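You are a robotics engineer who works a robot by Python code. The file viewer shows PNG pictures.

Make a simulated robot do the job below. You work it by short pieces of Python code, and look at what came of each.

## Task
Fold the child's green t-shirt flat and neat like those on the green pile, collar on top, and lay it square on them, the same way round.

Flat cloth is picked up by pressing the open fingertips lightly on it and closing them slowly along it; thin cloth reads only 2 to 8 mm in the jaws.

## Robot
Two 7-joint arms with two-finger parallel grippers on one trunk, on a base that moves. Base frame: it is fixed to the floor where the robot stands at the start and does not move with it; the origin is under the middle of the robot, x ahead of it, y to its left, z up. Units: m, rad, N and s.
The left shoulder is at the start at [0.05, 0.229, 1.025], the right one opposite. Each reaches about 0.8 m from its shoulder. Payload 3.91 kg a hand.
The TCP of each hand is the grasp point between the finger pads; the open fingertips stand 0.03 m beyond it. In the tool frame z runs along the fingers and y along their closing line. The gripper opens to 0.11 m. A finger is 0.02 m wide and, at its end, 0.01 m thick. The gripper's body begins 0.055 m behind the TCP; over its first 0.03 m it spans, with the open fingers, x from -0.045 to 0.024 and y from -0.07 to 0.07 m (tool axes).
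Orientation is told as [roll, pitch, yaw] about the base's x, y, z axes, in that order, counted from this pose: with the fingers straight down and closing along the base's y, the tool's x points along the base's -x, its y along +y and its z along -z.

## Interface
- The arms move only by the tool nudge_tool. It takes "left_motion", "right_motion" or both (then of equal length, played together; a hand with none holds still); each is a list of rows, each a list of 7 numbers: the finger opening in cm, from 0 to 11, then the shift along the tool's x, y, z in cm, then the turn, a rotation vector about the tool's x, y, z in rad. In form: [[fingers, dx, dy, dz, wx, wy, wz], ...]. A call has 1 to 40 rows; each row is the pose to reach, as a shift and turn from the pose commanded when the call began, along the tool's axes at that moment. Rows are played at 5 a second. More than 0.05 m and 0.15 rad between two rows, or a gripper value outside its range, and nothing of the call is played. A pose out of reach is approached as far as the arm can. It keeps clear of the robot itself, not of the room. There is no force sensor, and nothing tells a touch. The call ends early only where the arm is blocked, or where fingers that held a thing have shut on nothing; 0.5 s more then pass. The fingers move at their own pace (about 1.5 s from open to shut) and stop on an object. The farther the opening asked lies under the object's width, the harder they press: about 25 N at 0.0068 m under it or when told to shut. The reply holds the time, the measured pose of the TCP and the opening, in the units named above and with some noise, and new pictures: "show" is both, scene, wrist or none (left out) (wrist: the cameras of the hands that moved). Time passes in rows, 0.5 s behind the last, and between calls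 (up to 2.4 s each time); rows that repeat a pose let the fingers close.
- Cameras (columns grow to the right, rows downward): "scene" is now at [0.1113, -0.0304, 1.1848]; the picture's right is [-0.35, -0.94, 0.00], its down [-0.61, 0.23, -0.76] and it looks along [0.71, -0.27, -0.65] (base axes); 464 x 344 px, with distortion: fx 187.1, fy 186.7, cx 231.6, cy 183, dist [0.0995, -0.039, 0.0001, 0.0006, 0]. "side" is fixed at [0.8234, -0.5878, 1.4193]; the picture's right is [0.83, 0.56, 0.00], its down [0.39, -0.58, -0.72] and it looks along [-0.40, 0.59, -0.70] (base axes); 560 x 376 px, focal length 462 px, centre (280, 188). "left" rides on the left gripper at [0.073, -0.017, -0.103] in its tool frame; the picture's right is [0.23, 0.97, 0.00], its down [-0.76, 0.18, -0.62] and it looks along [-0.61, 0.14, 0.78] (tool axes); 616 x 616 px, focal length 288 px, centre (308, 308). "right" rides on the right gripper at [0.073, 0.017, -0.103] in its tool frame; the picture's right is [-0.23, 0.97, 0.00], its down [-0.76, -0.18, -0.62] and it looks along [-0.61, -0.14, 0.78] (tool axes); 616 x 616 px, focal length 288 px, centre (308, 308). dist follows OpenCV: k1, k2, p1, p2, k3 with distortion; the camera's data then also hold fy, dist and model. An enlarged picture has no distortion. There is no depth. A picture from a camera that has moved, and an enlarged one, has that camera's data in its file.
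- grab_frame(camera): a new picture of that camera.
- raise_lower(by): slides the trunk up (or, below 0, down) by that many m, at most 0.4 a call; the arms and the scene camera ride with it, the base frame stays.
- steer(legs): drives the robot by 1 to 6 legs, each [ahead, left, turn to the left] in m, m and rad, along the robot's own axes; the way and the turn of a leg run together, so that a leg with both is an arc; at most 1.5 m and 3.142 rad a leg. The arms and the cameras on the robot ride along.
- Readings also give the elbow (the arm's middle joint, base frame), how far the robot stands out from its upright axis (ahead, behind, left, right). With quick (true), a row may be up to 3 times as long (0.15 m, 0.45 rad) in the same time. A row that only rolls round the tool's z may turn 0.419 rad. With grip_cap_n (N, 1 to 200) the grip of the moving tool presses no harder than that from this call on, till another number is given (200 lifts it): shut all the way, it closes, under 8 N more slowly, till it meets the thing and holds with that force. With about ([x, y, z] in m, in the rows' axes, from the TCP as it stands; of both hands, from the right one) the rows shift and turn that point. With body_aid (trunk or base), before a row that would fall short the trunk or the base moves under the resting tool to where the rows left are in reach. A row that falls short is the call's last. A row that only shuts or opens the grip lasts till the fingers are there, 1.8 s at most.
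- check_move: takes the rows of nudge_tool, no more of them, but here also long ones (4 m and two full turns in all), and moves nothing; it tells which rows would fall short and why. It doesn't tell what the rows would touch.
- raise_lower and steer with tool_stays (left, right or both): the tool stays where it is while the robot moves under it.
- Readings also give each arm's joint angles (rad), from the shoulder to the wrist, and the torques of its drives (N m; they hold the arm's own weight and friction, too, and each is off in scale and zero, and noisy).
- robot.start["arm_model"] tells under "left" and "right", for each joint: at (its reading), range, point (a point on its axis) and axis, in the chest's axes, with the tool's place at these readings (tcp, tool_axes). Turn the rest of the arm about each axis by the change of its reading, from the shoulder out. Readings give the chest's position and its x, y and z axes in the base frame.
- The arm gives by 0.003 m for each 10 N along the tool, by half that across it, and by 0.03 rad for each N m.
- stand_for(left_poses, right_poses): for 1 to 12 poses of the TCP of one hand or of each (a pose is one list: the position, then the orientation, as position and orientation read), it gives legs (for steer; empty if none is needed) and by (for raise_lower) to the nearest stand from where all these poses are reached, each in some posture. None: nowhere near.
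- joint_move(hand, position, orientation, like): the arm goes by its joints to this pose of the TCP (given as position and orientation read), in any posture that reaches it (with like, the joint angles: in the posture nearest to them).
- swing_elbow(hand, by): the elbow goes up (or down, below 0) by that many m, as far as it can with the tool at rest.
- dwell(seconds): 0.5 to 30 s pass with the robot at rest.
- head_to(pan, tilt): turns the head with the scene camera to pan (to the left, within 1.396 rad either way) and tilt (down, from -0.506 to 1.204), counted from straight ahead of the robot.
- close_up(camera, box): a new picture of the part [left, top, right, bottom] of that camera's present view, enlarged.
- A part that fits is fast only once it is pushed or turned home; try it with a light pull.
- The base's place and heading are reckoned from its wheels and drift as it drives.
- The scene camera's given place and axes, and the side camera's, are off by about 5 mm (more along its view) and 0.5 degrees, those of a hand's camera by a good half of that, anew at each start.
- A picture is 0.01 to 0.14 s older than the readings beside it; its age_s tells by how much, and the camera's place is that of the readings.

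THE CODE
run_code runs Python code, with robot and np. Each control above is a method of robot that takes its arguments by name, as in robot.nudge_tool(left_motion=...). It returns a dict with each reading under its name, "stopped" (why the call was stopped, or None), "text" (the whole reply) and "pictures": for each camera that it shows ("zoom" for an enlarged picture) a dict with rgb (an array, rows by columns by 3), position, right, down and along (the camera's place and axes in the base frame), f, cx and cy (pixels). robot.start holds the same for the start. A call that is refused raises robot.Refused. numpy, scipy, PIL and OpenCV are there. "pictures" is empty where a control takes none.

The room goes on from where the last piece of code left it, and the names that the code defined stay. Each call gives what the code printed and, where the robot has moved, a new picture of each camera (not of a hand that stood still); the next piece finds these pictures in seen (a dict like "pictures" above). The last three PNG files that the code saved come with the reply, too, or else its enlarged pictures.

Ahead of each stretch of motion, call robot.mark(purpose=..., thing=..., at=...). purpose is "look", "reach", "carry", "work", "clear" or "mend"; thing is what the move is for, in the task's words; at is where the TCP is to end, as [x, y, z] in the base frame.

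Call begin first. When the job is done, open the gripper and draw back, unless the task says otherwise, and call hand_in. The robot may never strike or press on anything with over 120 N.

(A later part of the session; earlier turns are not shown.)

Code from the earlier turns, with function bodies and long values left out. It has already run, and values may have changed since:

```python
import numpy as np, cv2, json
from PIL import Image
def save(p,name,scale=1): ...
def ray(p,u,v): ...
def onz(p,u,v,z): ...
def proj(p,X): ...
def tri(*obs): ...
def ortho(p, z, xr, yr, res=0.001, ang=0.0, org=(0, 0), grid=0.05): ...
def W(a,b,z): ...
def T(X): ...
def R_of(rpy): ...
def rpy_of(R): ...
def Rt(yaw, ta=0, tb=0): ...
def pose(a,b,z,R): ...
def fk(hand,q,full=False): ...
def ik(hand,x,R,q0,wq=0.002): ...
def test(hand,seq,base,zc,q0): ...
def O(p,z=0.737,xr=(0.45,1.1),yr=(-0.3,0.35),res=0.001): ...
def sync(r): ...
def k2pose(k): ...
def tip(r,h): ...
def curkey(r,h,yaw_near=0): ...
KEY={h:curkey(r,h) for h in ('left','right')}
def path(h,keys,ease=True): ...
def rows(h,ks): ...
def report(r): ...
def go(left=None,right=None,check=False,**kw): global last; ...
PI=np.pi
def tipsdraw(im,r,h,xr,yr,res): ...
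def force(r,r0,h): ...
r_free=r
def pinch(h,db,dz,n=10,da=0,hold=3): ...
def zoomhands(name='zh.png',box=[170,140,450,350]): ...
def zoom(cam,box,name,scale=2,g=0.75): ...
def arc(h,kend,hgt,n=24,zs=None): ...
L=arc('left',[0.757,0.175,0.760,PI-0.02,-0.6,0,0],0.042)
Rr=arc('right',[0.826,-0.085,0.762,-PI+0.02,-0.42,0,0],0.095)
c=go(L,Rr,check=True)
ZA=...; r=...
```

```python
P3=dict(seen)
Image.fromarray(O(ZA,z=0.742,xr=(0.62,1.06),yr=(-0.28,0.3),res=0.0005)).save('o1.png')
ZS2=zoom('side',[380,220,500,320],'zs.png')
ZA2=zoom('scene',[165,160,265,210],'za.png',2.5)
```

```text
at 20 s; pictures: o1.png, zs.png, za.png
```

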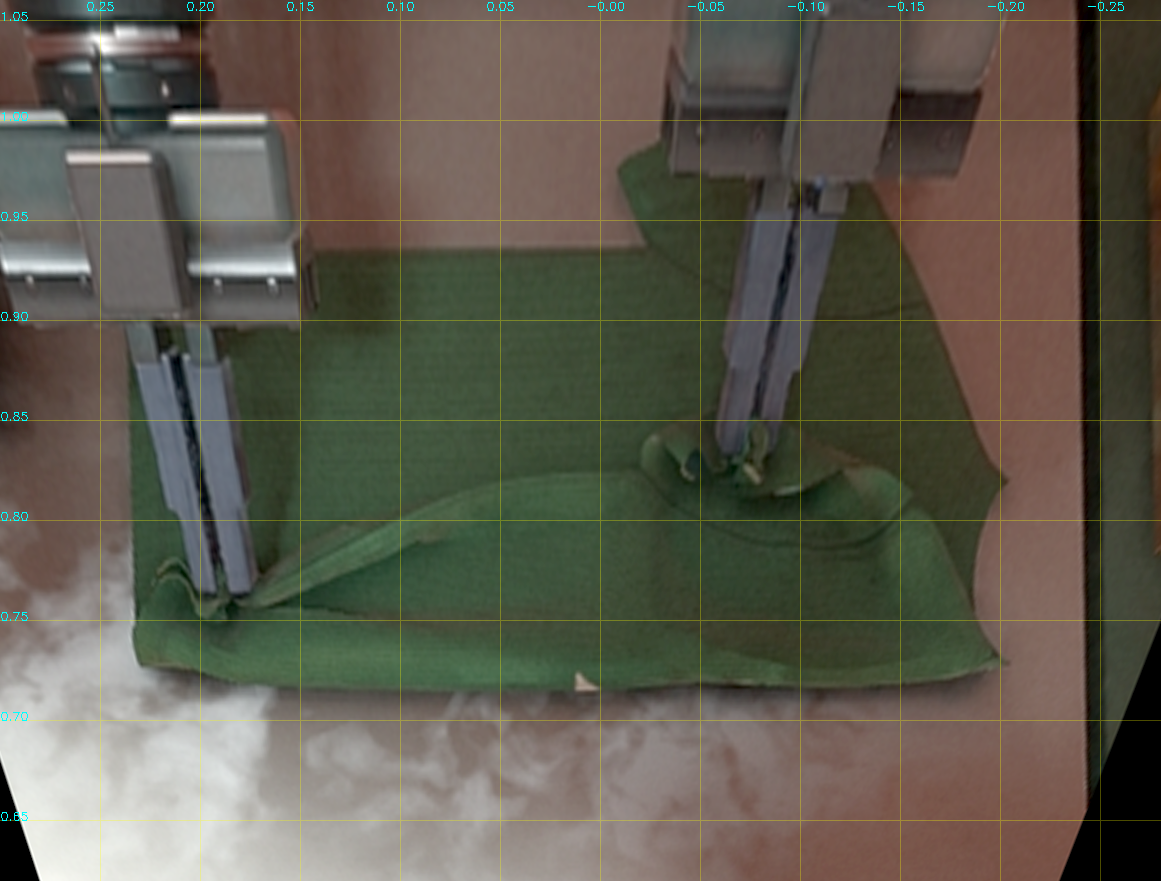

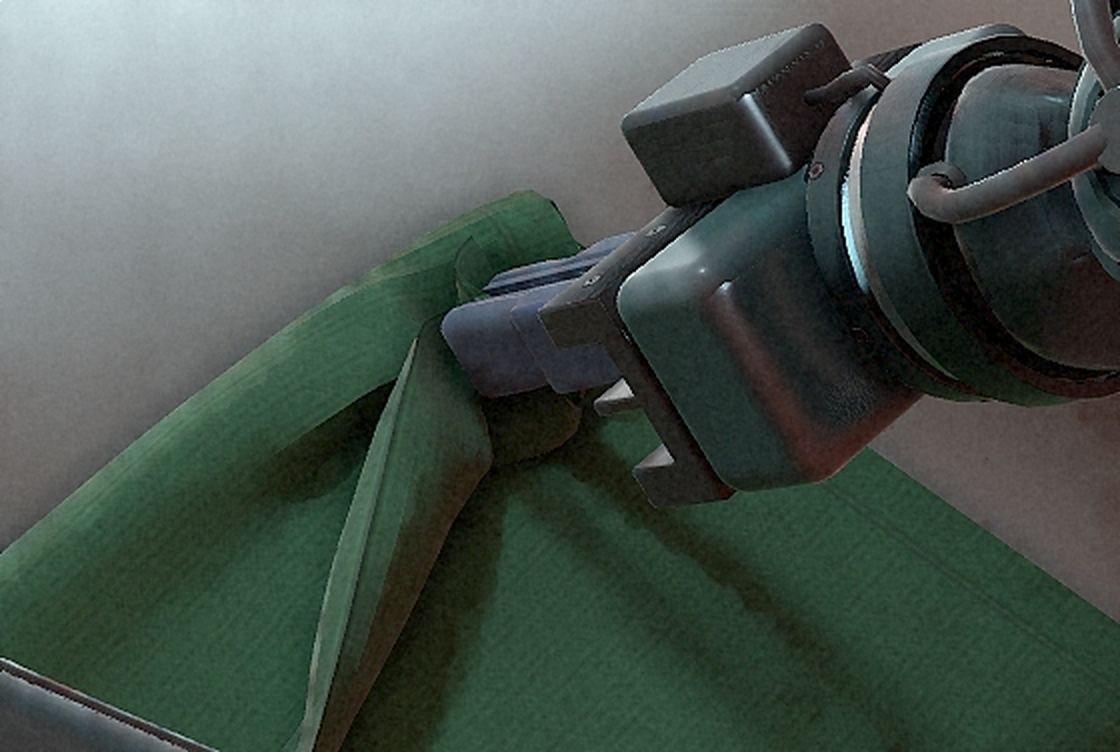

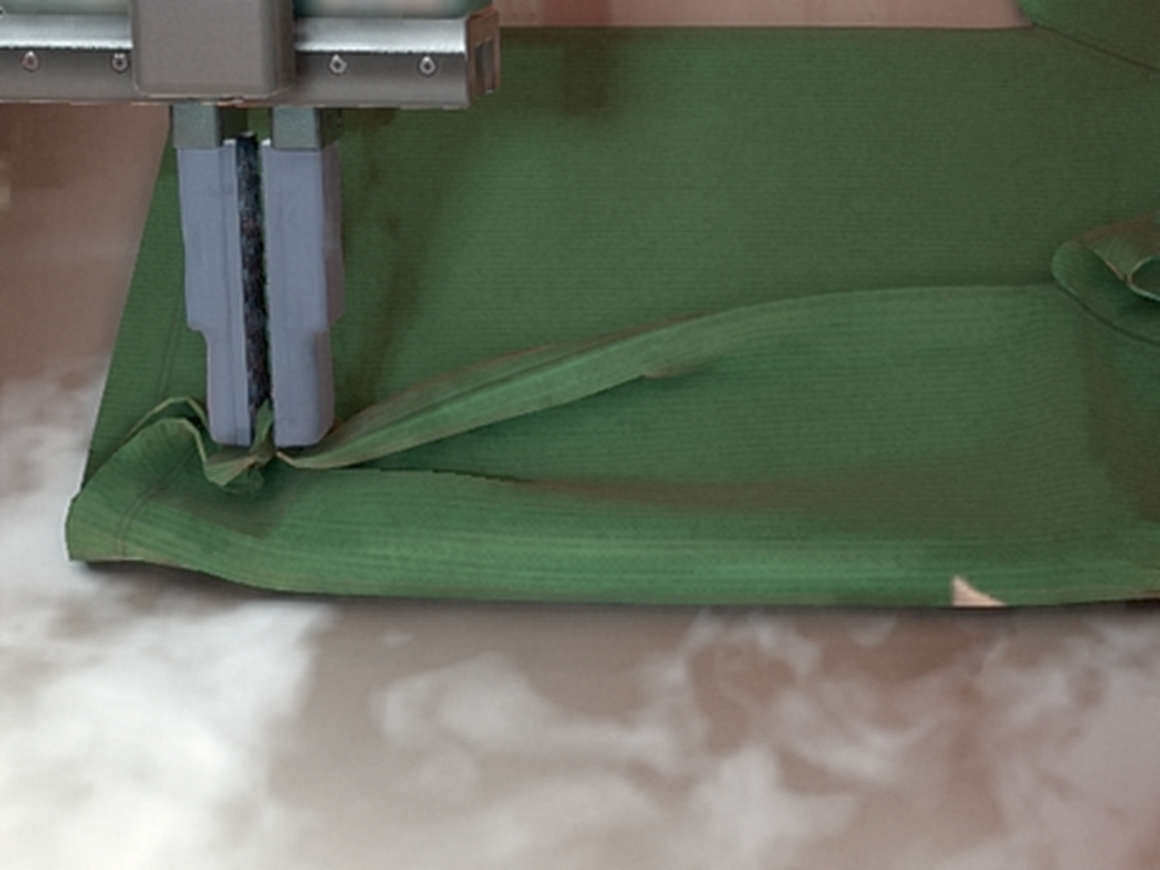

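```python
robot.mark(purpose='mend',thing='green t-shirt (near fold too deep)',at=list(W(0.745,-0.085,0.87)))
L=path('left',[(5,[0.738,0.178,0.785,PI-0.02,-0.6,0,0]),(10,[0.708,0.180,0.792,PI-0.02,-0.65,0,0])])
Rr=path('right',[(5,[0.792,-0.085,0.825,-PI+0.02,-0.5,0,0]),(10,[0.738,-0.085,0.850,-PI+0.02,-0.6,0,0])])
c=go(L,Rr,check=True)
if 'short' not in c['text']:
    r=go(L,Rr);ZS=zoom('side',[200,170,500,370],'zs.png');ZA=zoom('scene',[150,125,340,280],'za.png')
    Image.fromarray(O(ZA,z=0.742,xr=(0.62,1.06),yr=(-0.28,0.3),res=0.0006)).save('o1.png')
```

```text
left rows 10 max step 0.008 0.015
right rows 10 max step 0.018 0.026
every row is in reach
t 22.3 stopped None chest [0.2887 0.0521 1.0249]
left tip [ 0.7075  0.1797  0.7919  3.1235 -0.6482 -0.0034  0.46  ] err mm [-0.5 -0.3 -0.1]
   q [1.686, 0.367, -1.963, 1.257, -0.885, 1.728, 0.771] tau [14.02, 0.55, 5.66, -2.24, 0.41, 0.62, 0.01] elbow [0.6303 0.3787 1.0509]
right tip [ 0.7376 -0.0846  0.8504 -3.1249 -0.5991  0.0021  0.37  ] err mm [-0.4  0.4  0.4]
   q [1.782, 0.384, -1.93, 1.183, -0.871, 1.834, 0.749] tau [15.02, -0.04, 5.87, -1.04, 0.35, 0.4, 0.08] elbow [ 0.6309 -0.272   1.079 ]
at 22 s; pictures: scene, right, left, side, zs.png, za.png, o1.png
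```

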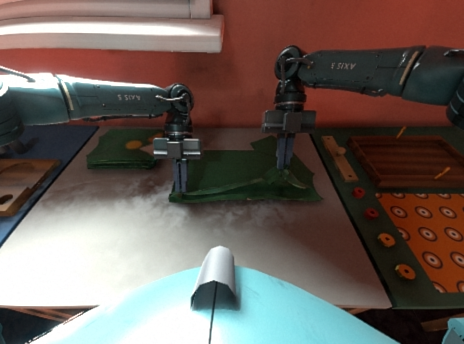

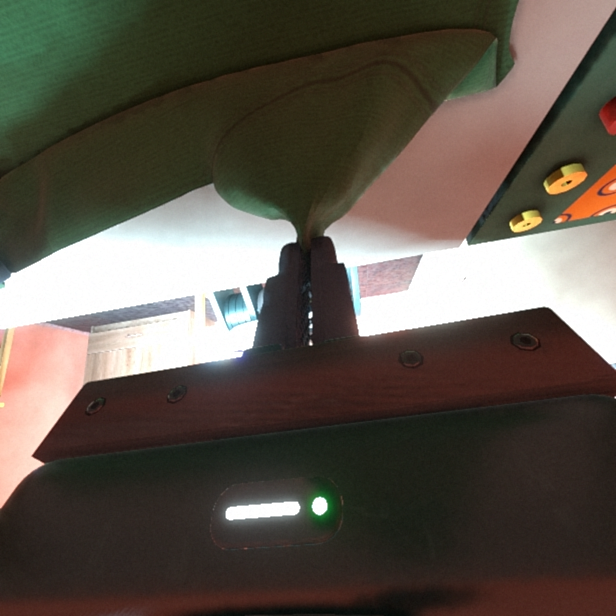

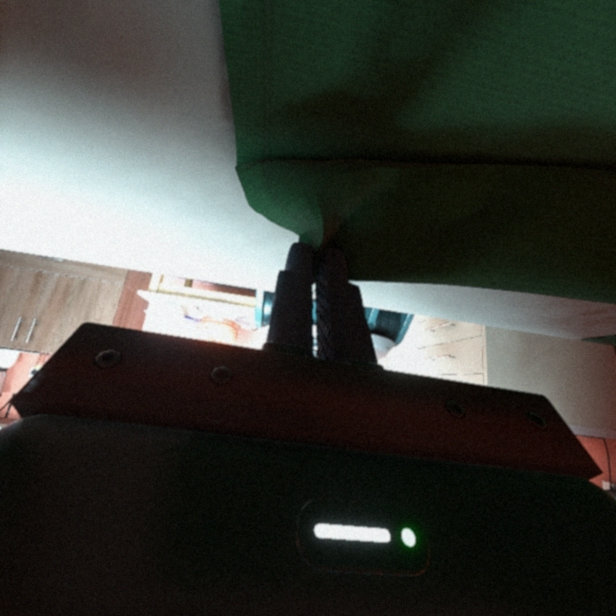

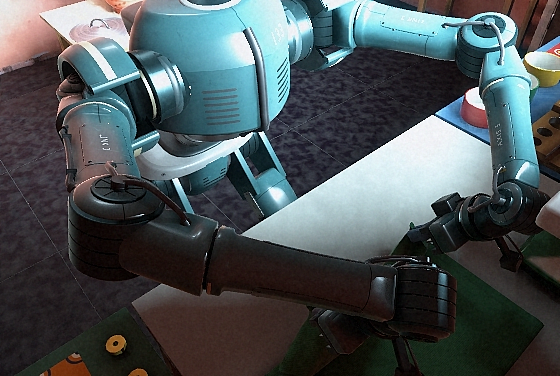

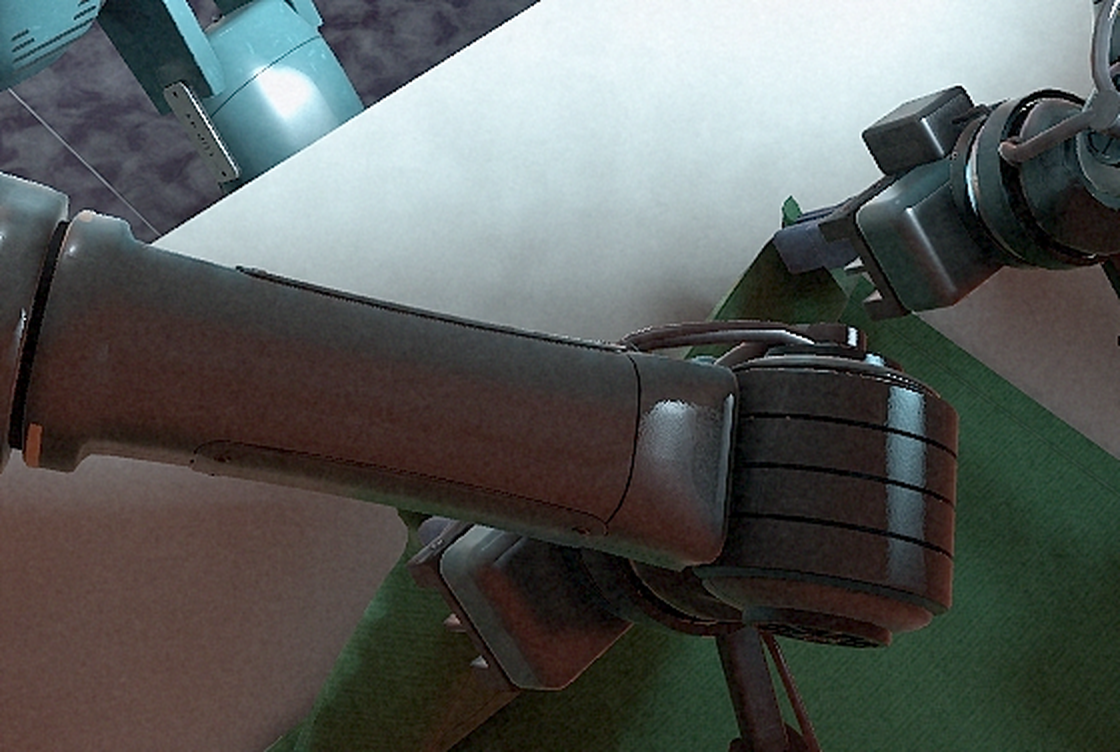

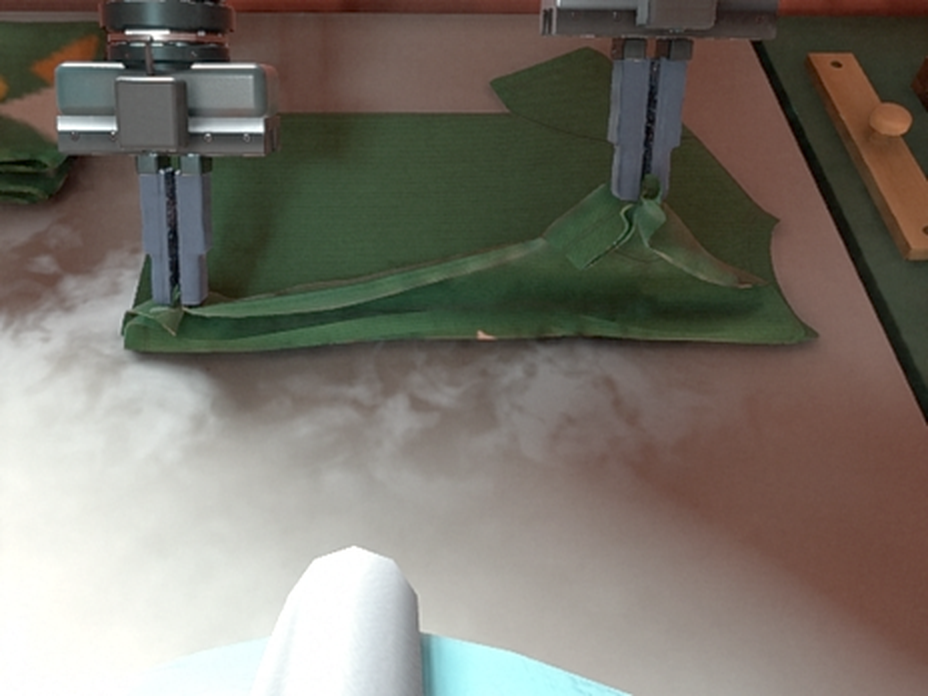

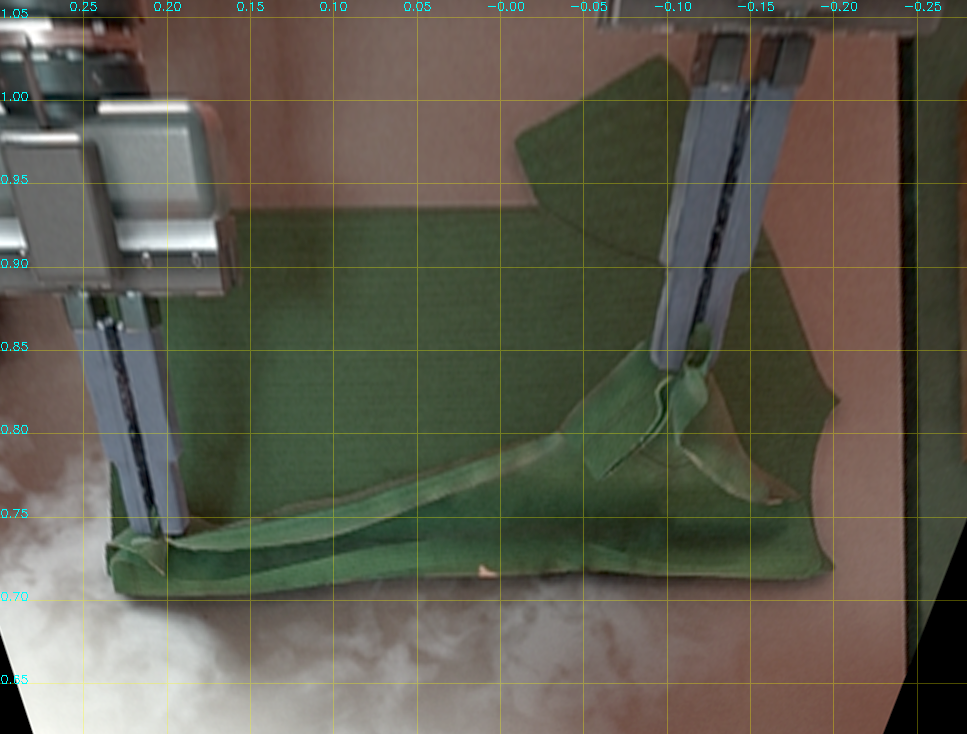

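```python
L=path('left',[(5,[0.675,0.180,0.803,PI-0.02,-0.45,0,0]),(10,[0.648,0.180,0.785,PI-0.02,-0.25,0,0])])
Rr=path('right',[(5,[0.672,-0.087,0.880,-PI+0.02,-0.45,0,0]),(10,[0.612,-0.087,0.845,-PI+0.02,-0.25,0,0])])
c=go(L,Rr,check=True)
if 'short' not in c['text']:
    r=go(L,Rr);ZS=zoom('side',[200,170,500,370],'zs.png');ZA=zoom('scene',[150,125,340,280],'za.png')
```

```text
left rows 10 max step 0.011 0.053
right rows 10 max step 0.020 0.052
every row is in reach
t 24.9 stopped None chest [0.2887 0.0522 1.0253]
left tip [ 0.6478  0.1801  0.7851  3.1214 -0.2511 -0.0018  0.46  ] err mm [-0.2  0.1  0.1]
   q [1.878, 0.592, -2.028, 1.929, -1.175, 1.311, 1.147] tau [11.06, 0.51, 6.12, -1.25, 0.15, 0.19, -0.02] elbow [0.5924 0.4418 1.098 ]
right tip [ 0.6118 -0.0864  0.8448 -3.1199 -0.253  -0.0025  0.37  ] err mm [-0.2  0.6 -0.2]
   q [1.993, 0.719, -1.939, 2.094, -1.087, 1.422, 1.234] tau [11.3, -0.93, 6.35, -1.17, 0.28, 0.17, 0.0] elbow [ 0.5702 -0.3644  1.119 ]
at 25 s; pictures: scene, right, left, side, zs.png, za.png
```

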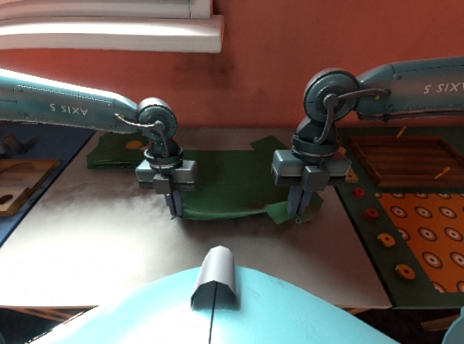

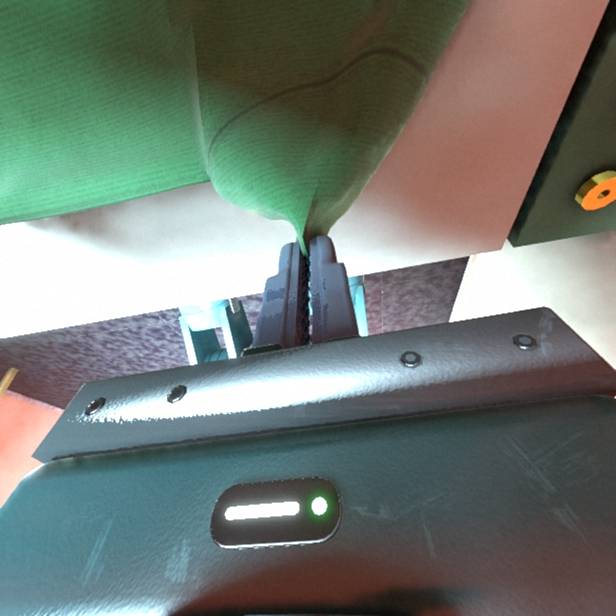

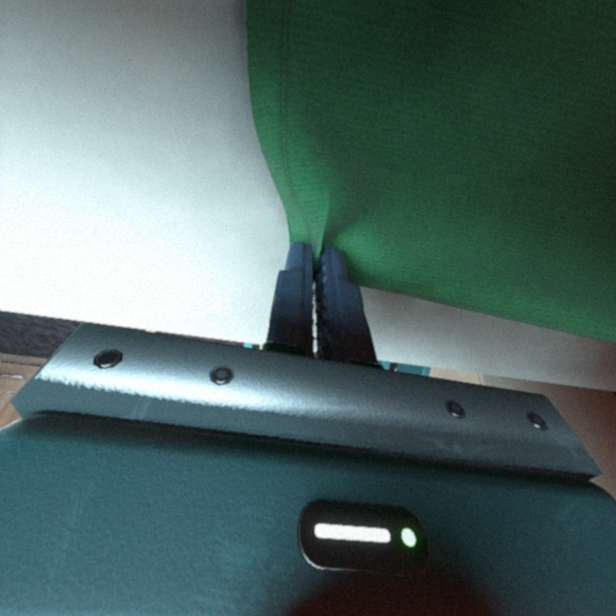

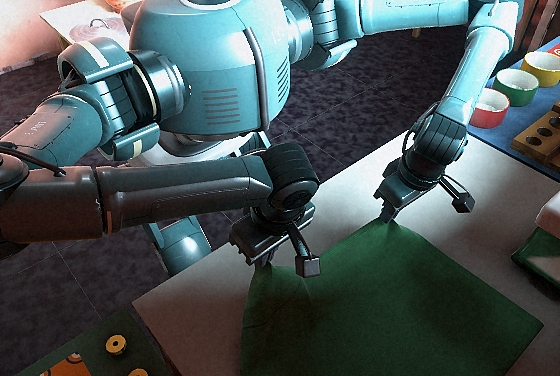

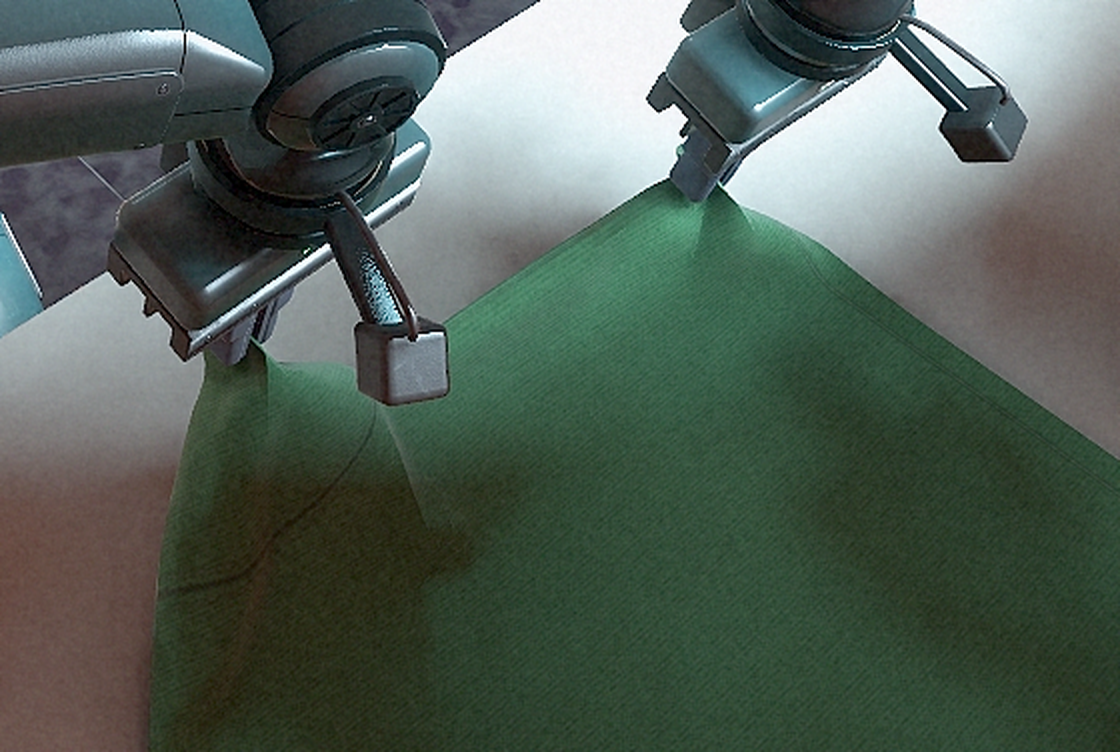

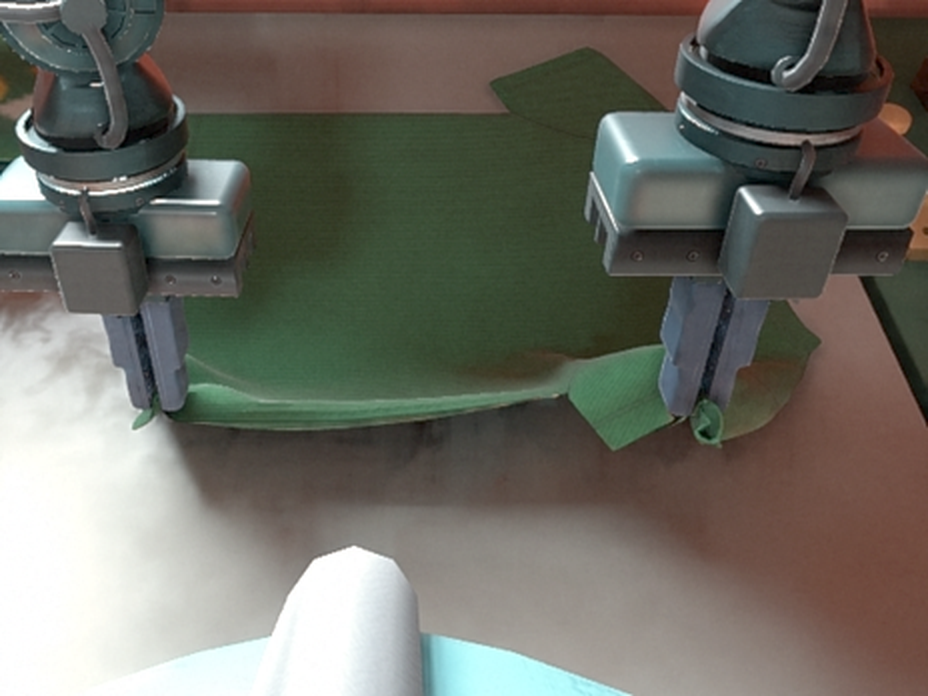

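```python
robot.mark(purpose='work',thing='green t-shirt (fold near side in)',at=list(W(0.80,-0.09,0.79)))
L=path('left',[(7,[0.688,0.186,0.784,PI-0.02,-0.6,0,0]),(11,[0.710,0.189,0.775,PI-0.02,-0.78,0,0]),(15,[0.720,0.190,0.766,PI-0.02,-0.85,0,0])])
Rr=path('right',[(7,[0.700,-0.09,0.838,-PI+0.02,-0.5,0,0]),(11,[0.757,-0.092,0.805,-PI+0.02,-0.62,0,0]),(15,[0.782,-0.093,0.768,-PI+0.02,-0.68,0,0])])
c=go(L,Rr,check=True)
if 'short' not in c['text']:
    r=go(L,Rr);ZS=zoom('side',[330,200,500,340],'zs.png');ZA=zoom('scene',[150,125,340,280],'za.png')
    Image.fromarray(O(ZA,z=0.742,xr=(0.62,1.06),yr=(-0.28,0.3),res=0.0006)).save('o1.png')
```

```text
left rows 15 max step 0.010 0.066
right rows 15 max step 0.019 0.048
every row is in reach
t 28.3 stopped None chest [0.2887 0.052  1.0253]
left tip [ 0.7197  0.1896  0.7658  3.1215 -0.8523 -0.0033  0.46  ] err mm [-0.3 -0.4 -0.2]
   q [1.545, 0.229, -2.0, 0.892, -0.826, 1.93, 0.592] tau [14.57, 0.37, 4.62, -2.18, 0.25, 0.93, -0.04] elbow [0.6421 0.3375 1.0088]
right tip [ 0.7819 -0.0929  0.768  -3.1268 -0.6752  0.0071  0.37  ] err mm [-0.1  0.1 -0. ]
   q [1.546, 0.168, -1.962, 0.656, -0.958, 1.918, 0.461] tau [16.58, -0.01, 3.98, -0.84, 0.16, 0.5, 0.07] elbow [ 0.6501 -0.2072  1.0101]
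at 28 s; pictures: scene, right, left, side, zs.png, za.png, o1.png
```

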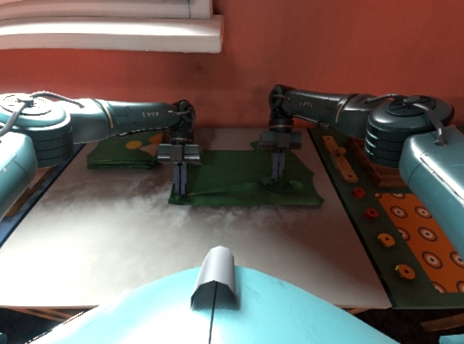

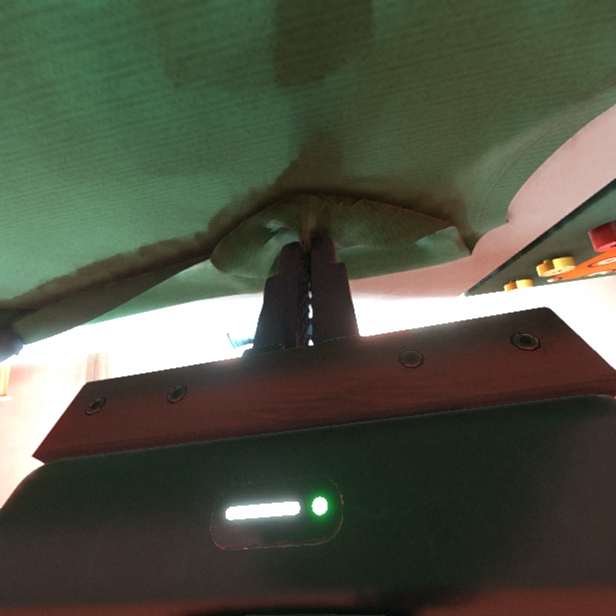

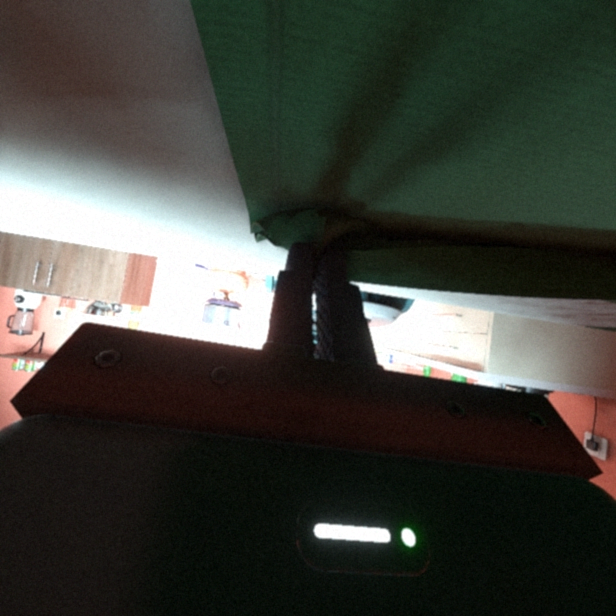

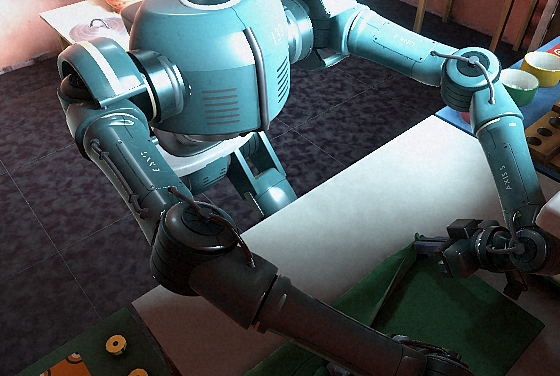

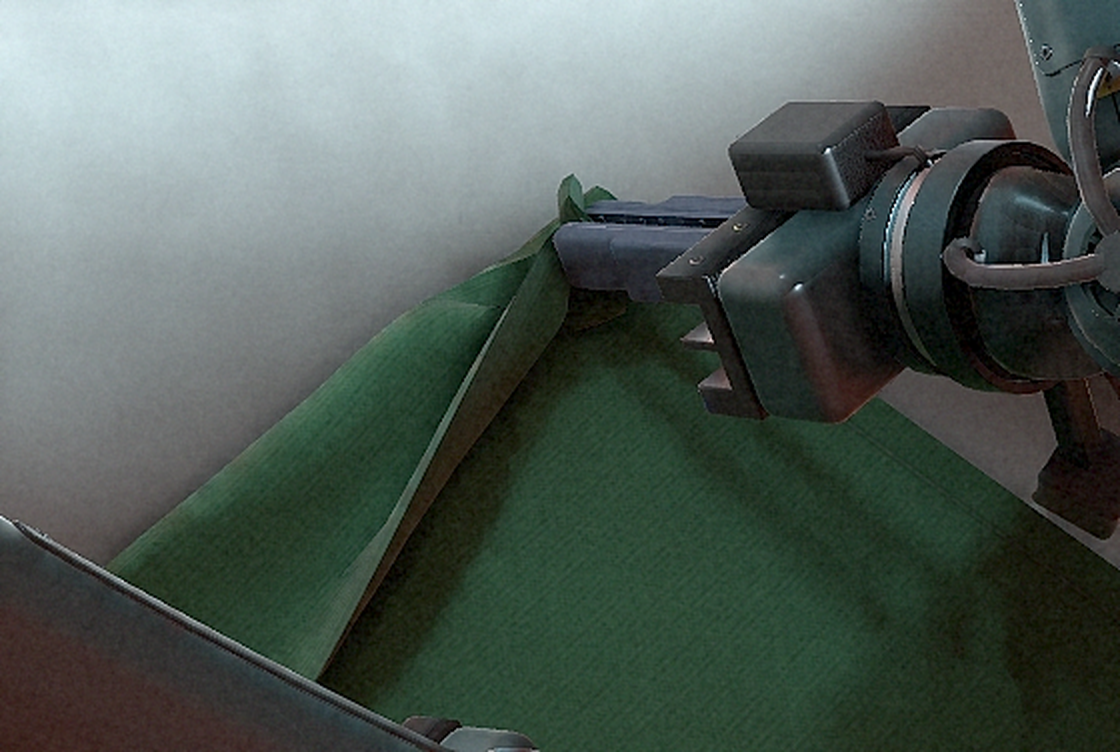

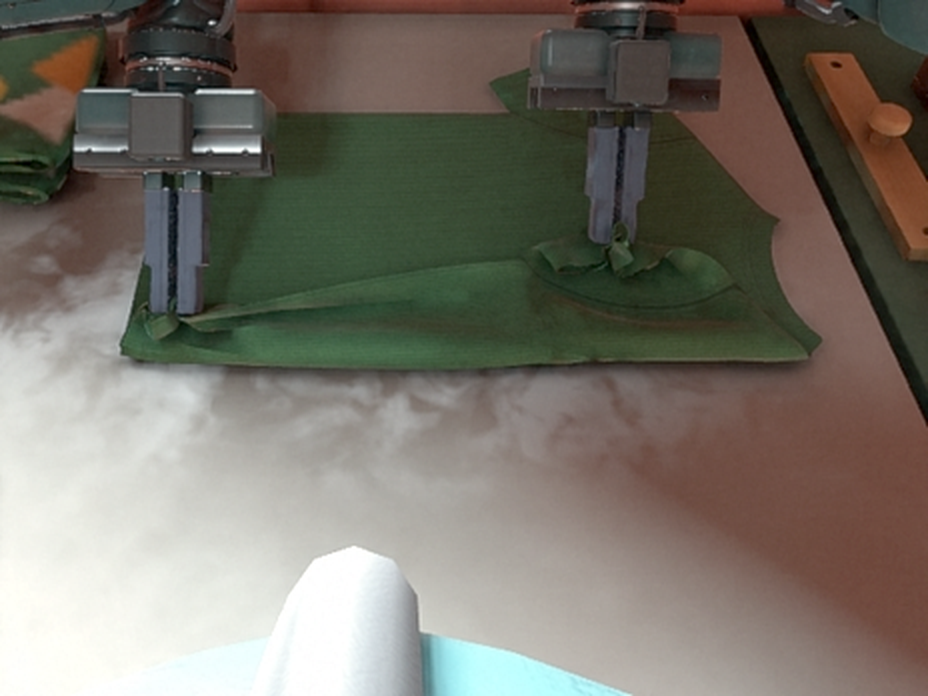

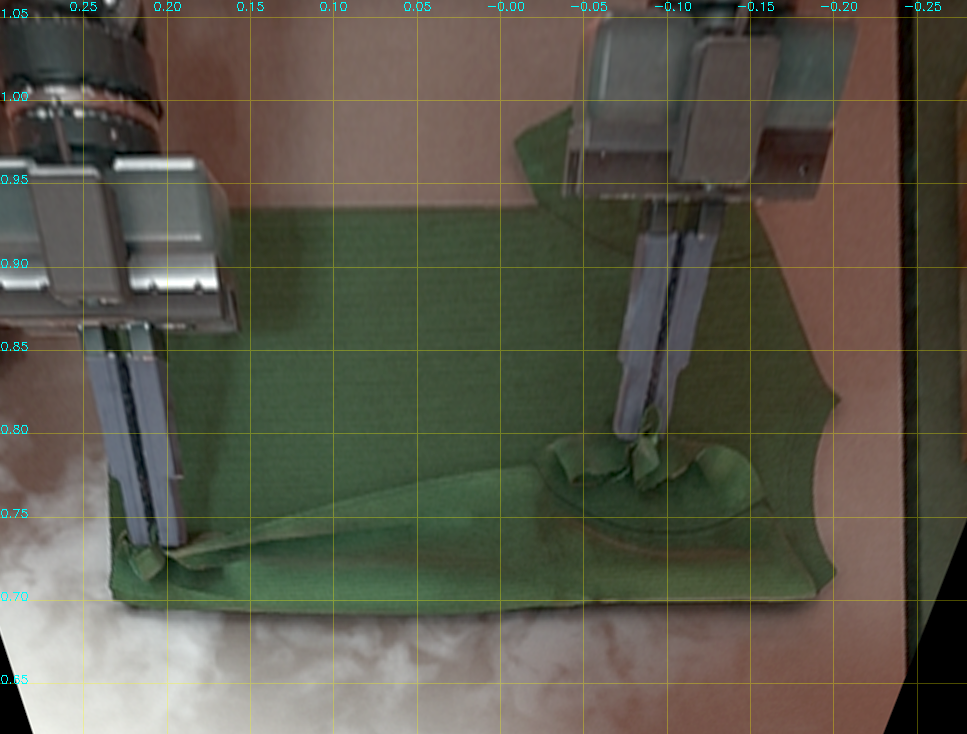

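```python
robot.mark(purpose='clear',thing='green t-shirt',at=list(W(0.82,-0.09,0.79)))
L=path('left',[(5,[0.724,0.192,0.762,PI-0.02,-0.80,0,3.2]),(11,[0.765,0.192,0.760,PI-0.02,-0.62,0,3.6])])
Rr=path('right',[(5,[0.786,-0.095,0.764,-PI+0.02,-0.62,0,3.2]),(11,[0.832,-0.095,0.762,-PI+0.02,-0.36,0,3.6])])
c=go(L,Rr,check=True)
if 'short' not in c['text']:
    r=go(L,Rr);ZS=zoom('side',[330,200,500,340],'zs.png');ZA=zoom('scene',[150,125,340,280],'za.png')
    Image.fromarray(O(ZA,z=0.742,xr=(0.62,1.06),yr=(-0.28,0.3),res=0.0006)).save('o1.png')
```

```text
left rows 11 max step 0.009 0.041
right rows 11 max step 0.009 0.060
every row is in reach
t 31.3 stopped None chest [0.2888 0.0522 1.0255]
left tip [ 0.7647  0.1926  0.7598  3.1205 -0.6251  0.001   3.48  ] err mm [-0.3  0.6 -0.2]
   q [1.588, 0.22, -1.997, 0.864, -0.939, 1.796, 0.548] tau [14.56, 0.07, 4.44, -2.12, 0.21, 0.51, -0.01] elbow [0.6429 0.3343 1.0231]
right tip [ 0.8323 -0.0949  0.762  -3.1204 -0.3631  0.0028  3.52  ] err mm [ 0.3  0.1 -0. ]
   q [1.628, 0.227, -1.997, 0.796, -1.052, 1.637, 0.485] tau [16.69, -0.38, 4.76, -1.08, 0.15, 0.3, 0.07] elbow [ 0.6478 -0.2257  1.035 ]
at 32 s; pictures: scene, right, left, side, zs.png, za.png, o1.png
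```

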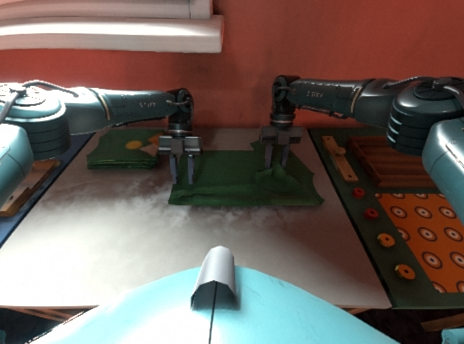

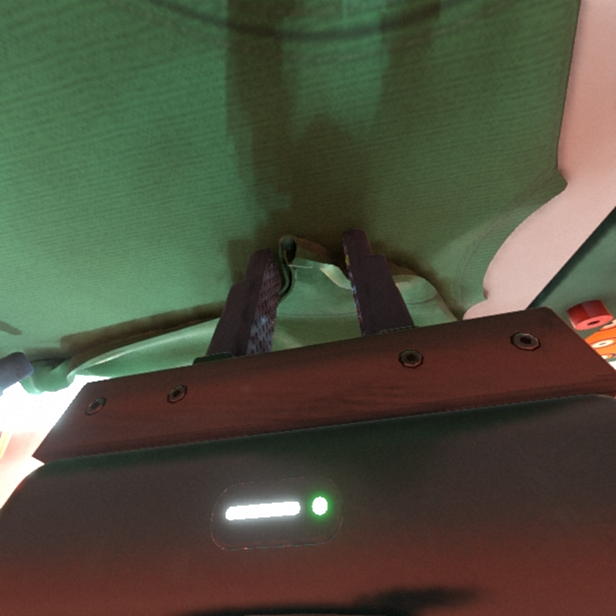

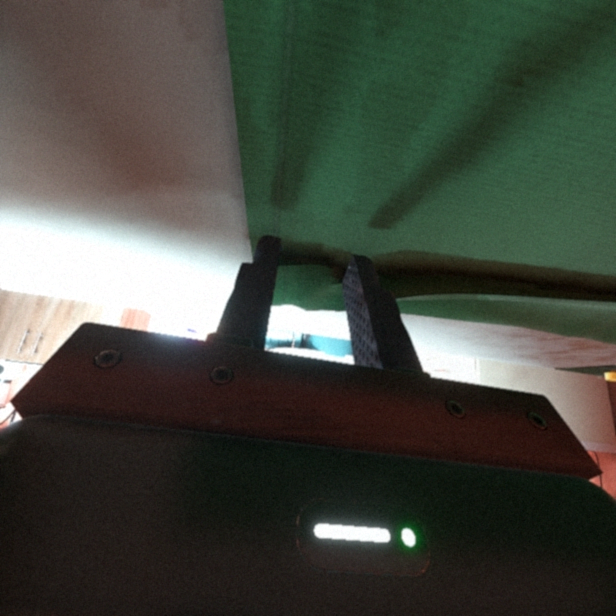

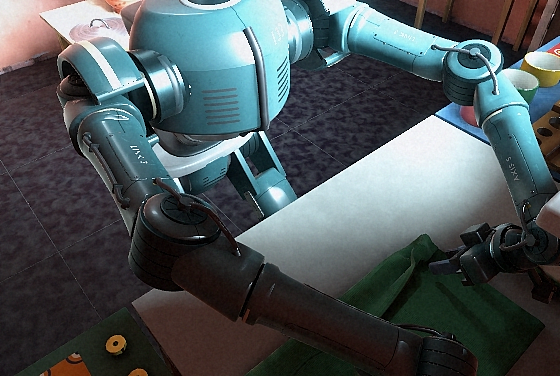

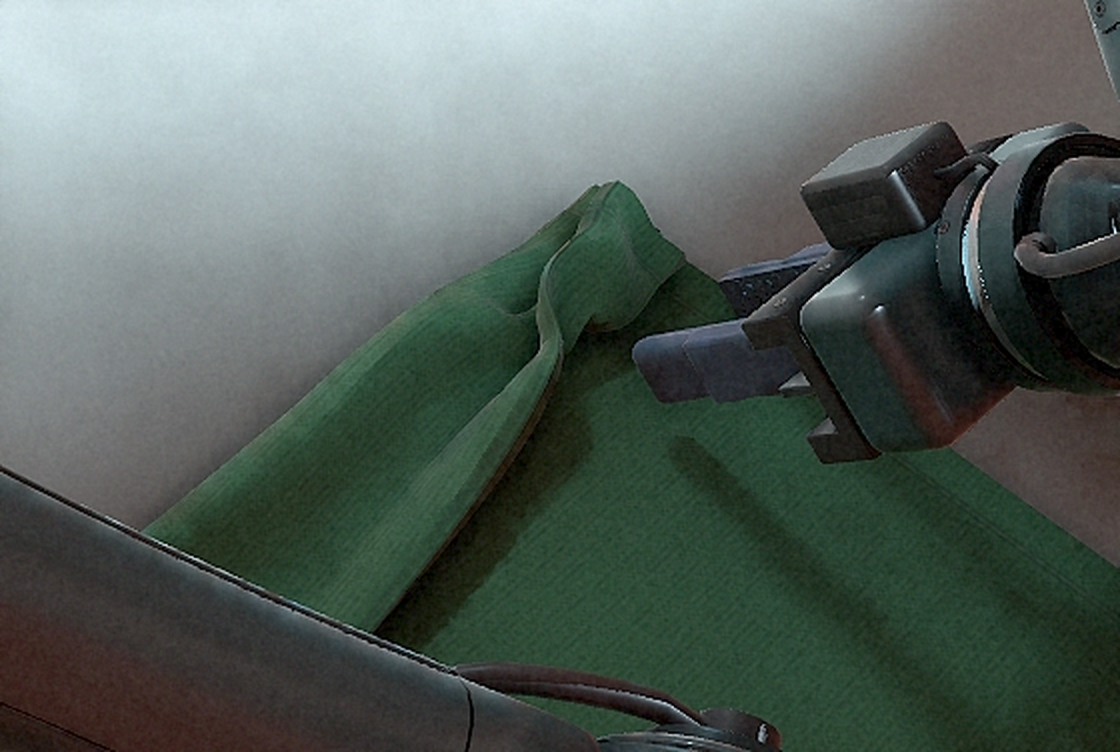

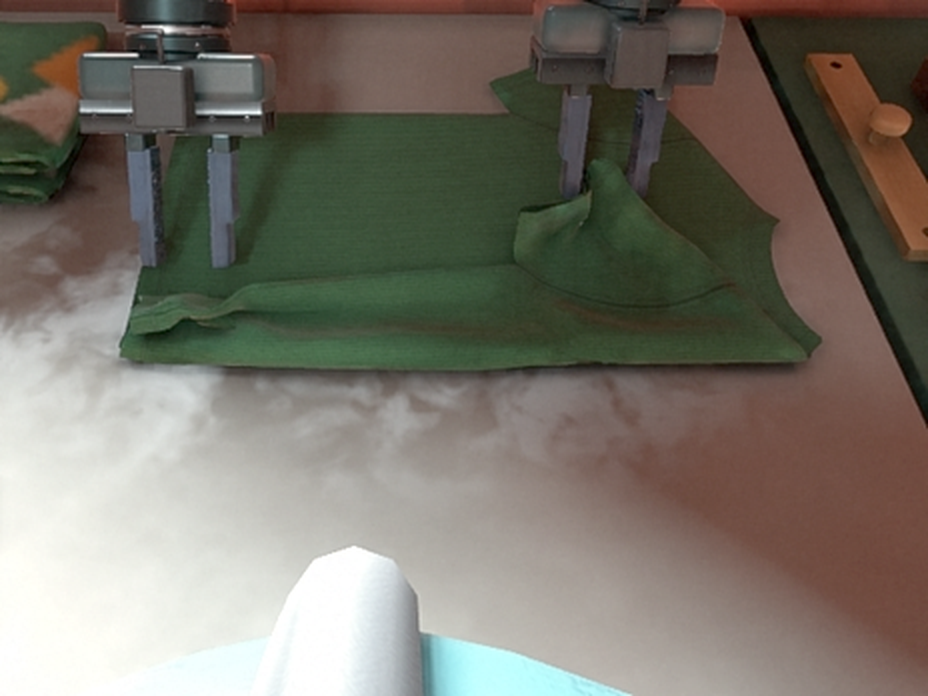

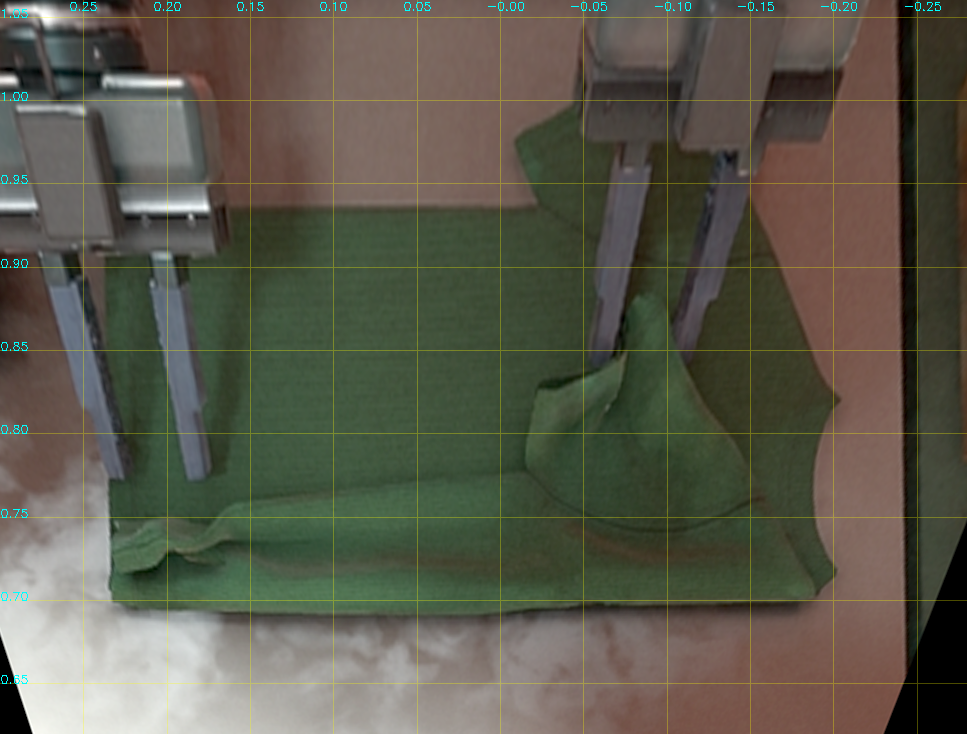

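```python
ZA2=zoom('scene',[165,170,225,215],'za.png',2.5)
ZL=zoom('left',[200,200,460,360],'zl.png',1.5,0.55)
for nm,a,b in [('corner',(131,333),(617,182)),('edge',(225,312),(560,345)),('fingertipR near-right',(236,266),(634,348)),('fold end',(121,355),(590,187))]:
    X,e=tri((ZA,a[0]/2,a[1]/2),(ZS,b[0]/2,b[1]/2));print(nm,T(X),e)
R=R_of(r['left_orientation']);x=np.array(r['left_position'])+0.03*R[:,2];w=r['left_gripper_width']/2
print([T(x+R@np.array([-0.01,s*(w+0.009),0])) for s in (-1,1)])
```

```text
corner [0.7026 0.2217 0.7617] [0.0005, 0.0005]
edge [0.7287 0.1685 0.7454] [0.0036, 0.0036]
fingertipR near-right [0.7513 0.1648 0.7673] [0.0004, 0.0004]
fold end [0.6934 0.2265 0.7493] [0.0021, 0.0021]
[array([0.7571, 0.2192, 0.7653]), array([0.7562, 0.1665, 0.7659])]
at 32 s; pictures: za.png, zl.png
```

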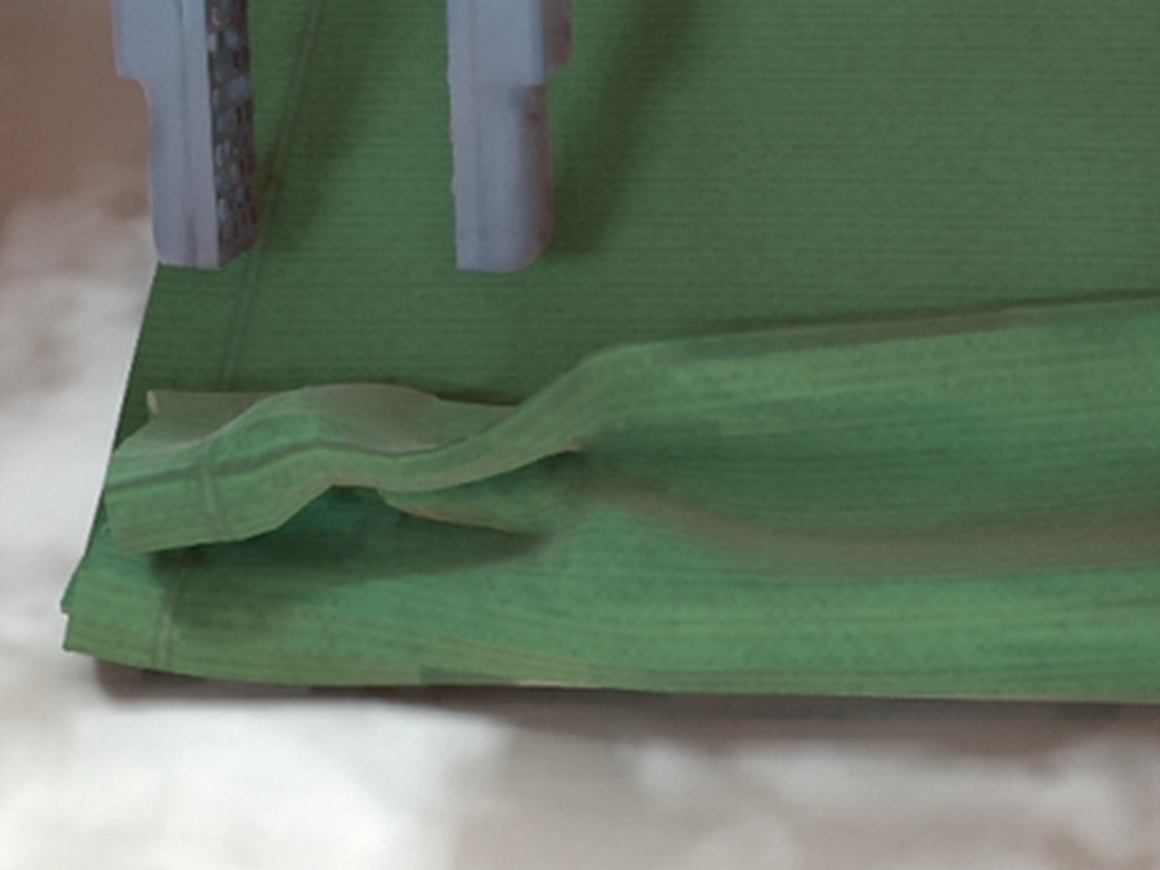

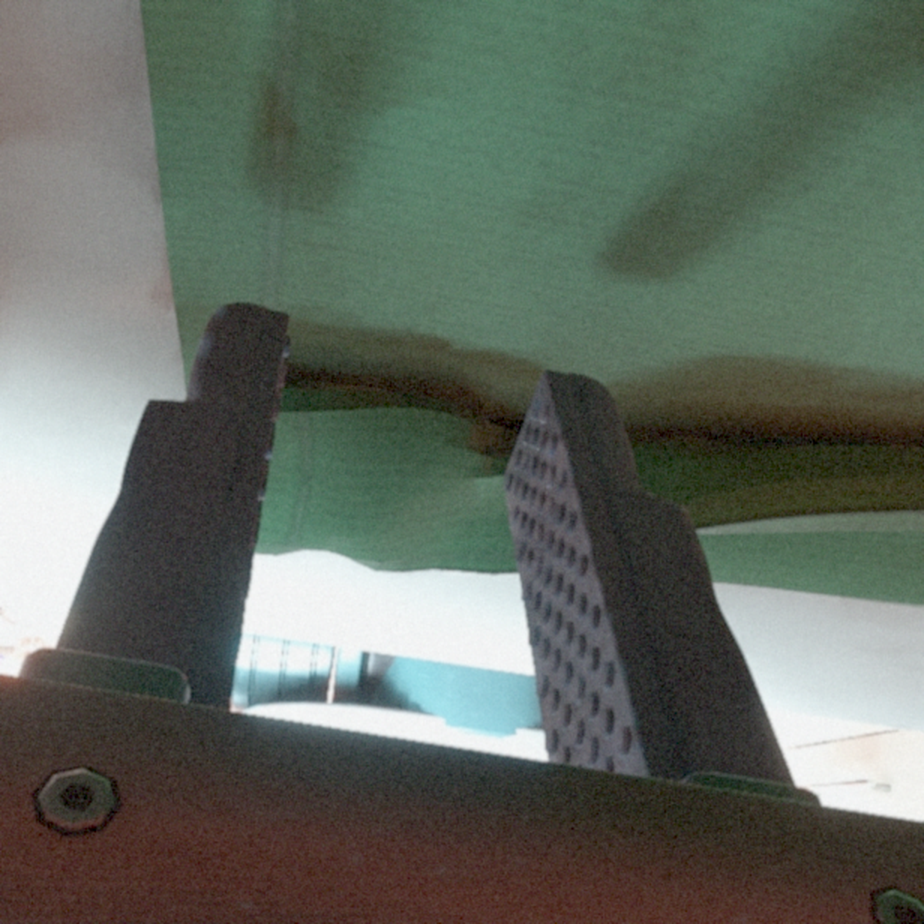

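```python
robot.mark(purpose='work',thing='green t-shirt (smooth the hem corner flat)',at=list(W(0.80,0.2,0.79)))
Y=PI-0.02
L=path('left',[(4,[0.745,0.196,0.785,Y,-0.42,0,2.6]),(8,[0.690,0.199,0.780,Y,-0.1,0,1.6]),(11,[0.686,0.199,0.757,Y,0.0,0,1.6]),(14,[0.712,0.199,0.7535,Y,0.0,0,1.6]),(21,[0.780,0.199,0.750,Y,0.0,0,1.6]),(25,[0.812,0.199,0.768,Y,0.1,0,1.6])])
Rr=path('right',[(8,[0.885,-0.095,0.764,-Y,-0.06,0,4.2]),(16,[0.955,-0.095,0.778,-Y,0.30,0,4.2]),(25,[1.0,-0.095,0.772,-Y,0.50,0,4.2])])
c=go(L,Rr,check=True)
if 'short' not in c['text']:
    r=go(L,Rr);ZS=zoom('side',[330,200,500,340],'zs.png');ZA=zoom('scene',[150,125,340,240],'za.png')
    Image.fromarray(O(ZA,z=0.742,xr=(0.62,1.06),yr=(-0.28,0.3),res=0.0006)).save('o1.png')
```

```text
left rows 25 max step 0.020 0.092
right rows 25 max step 0.008 0.050
every row is in reach
t 37.4 stopped None chest [0.2886 0.0521 1.0248]
left tip [ 0.8117  0.1986  0.7681  3.1233  0.1    -0.0008  1.65  ] err mm [-0.3 -0.4  0.1]
   q [1.845, 0.49, -2.093, 1.557, -1.395, 1.14, 0.958] tau [13.08, 0.69, 6.0, -2.26, -0.16, 0.11, 0.0] elbow [0.6093 0.4155 1.092 ]
right tip [ 1.0003 -0.0947  0.7715 -3.1172  0.5011  0.0038  4.11  ] err mm [ 0.3  0.3 -0.5]
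   q [1.684, 0.269, -2.084, 0.934, -1.534, 0.86, 0.74] tau [17.33, -0.01, 5.26, -1.68, -0.32, -0.38, 0.05] elbow [ 0.6445 -0.2391  1.0488]
at 37 s; pictures: scene, right, left, side, zs.png, za.png, o1.png
```

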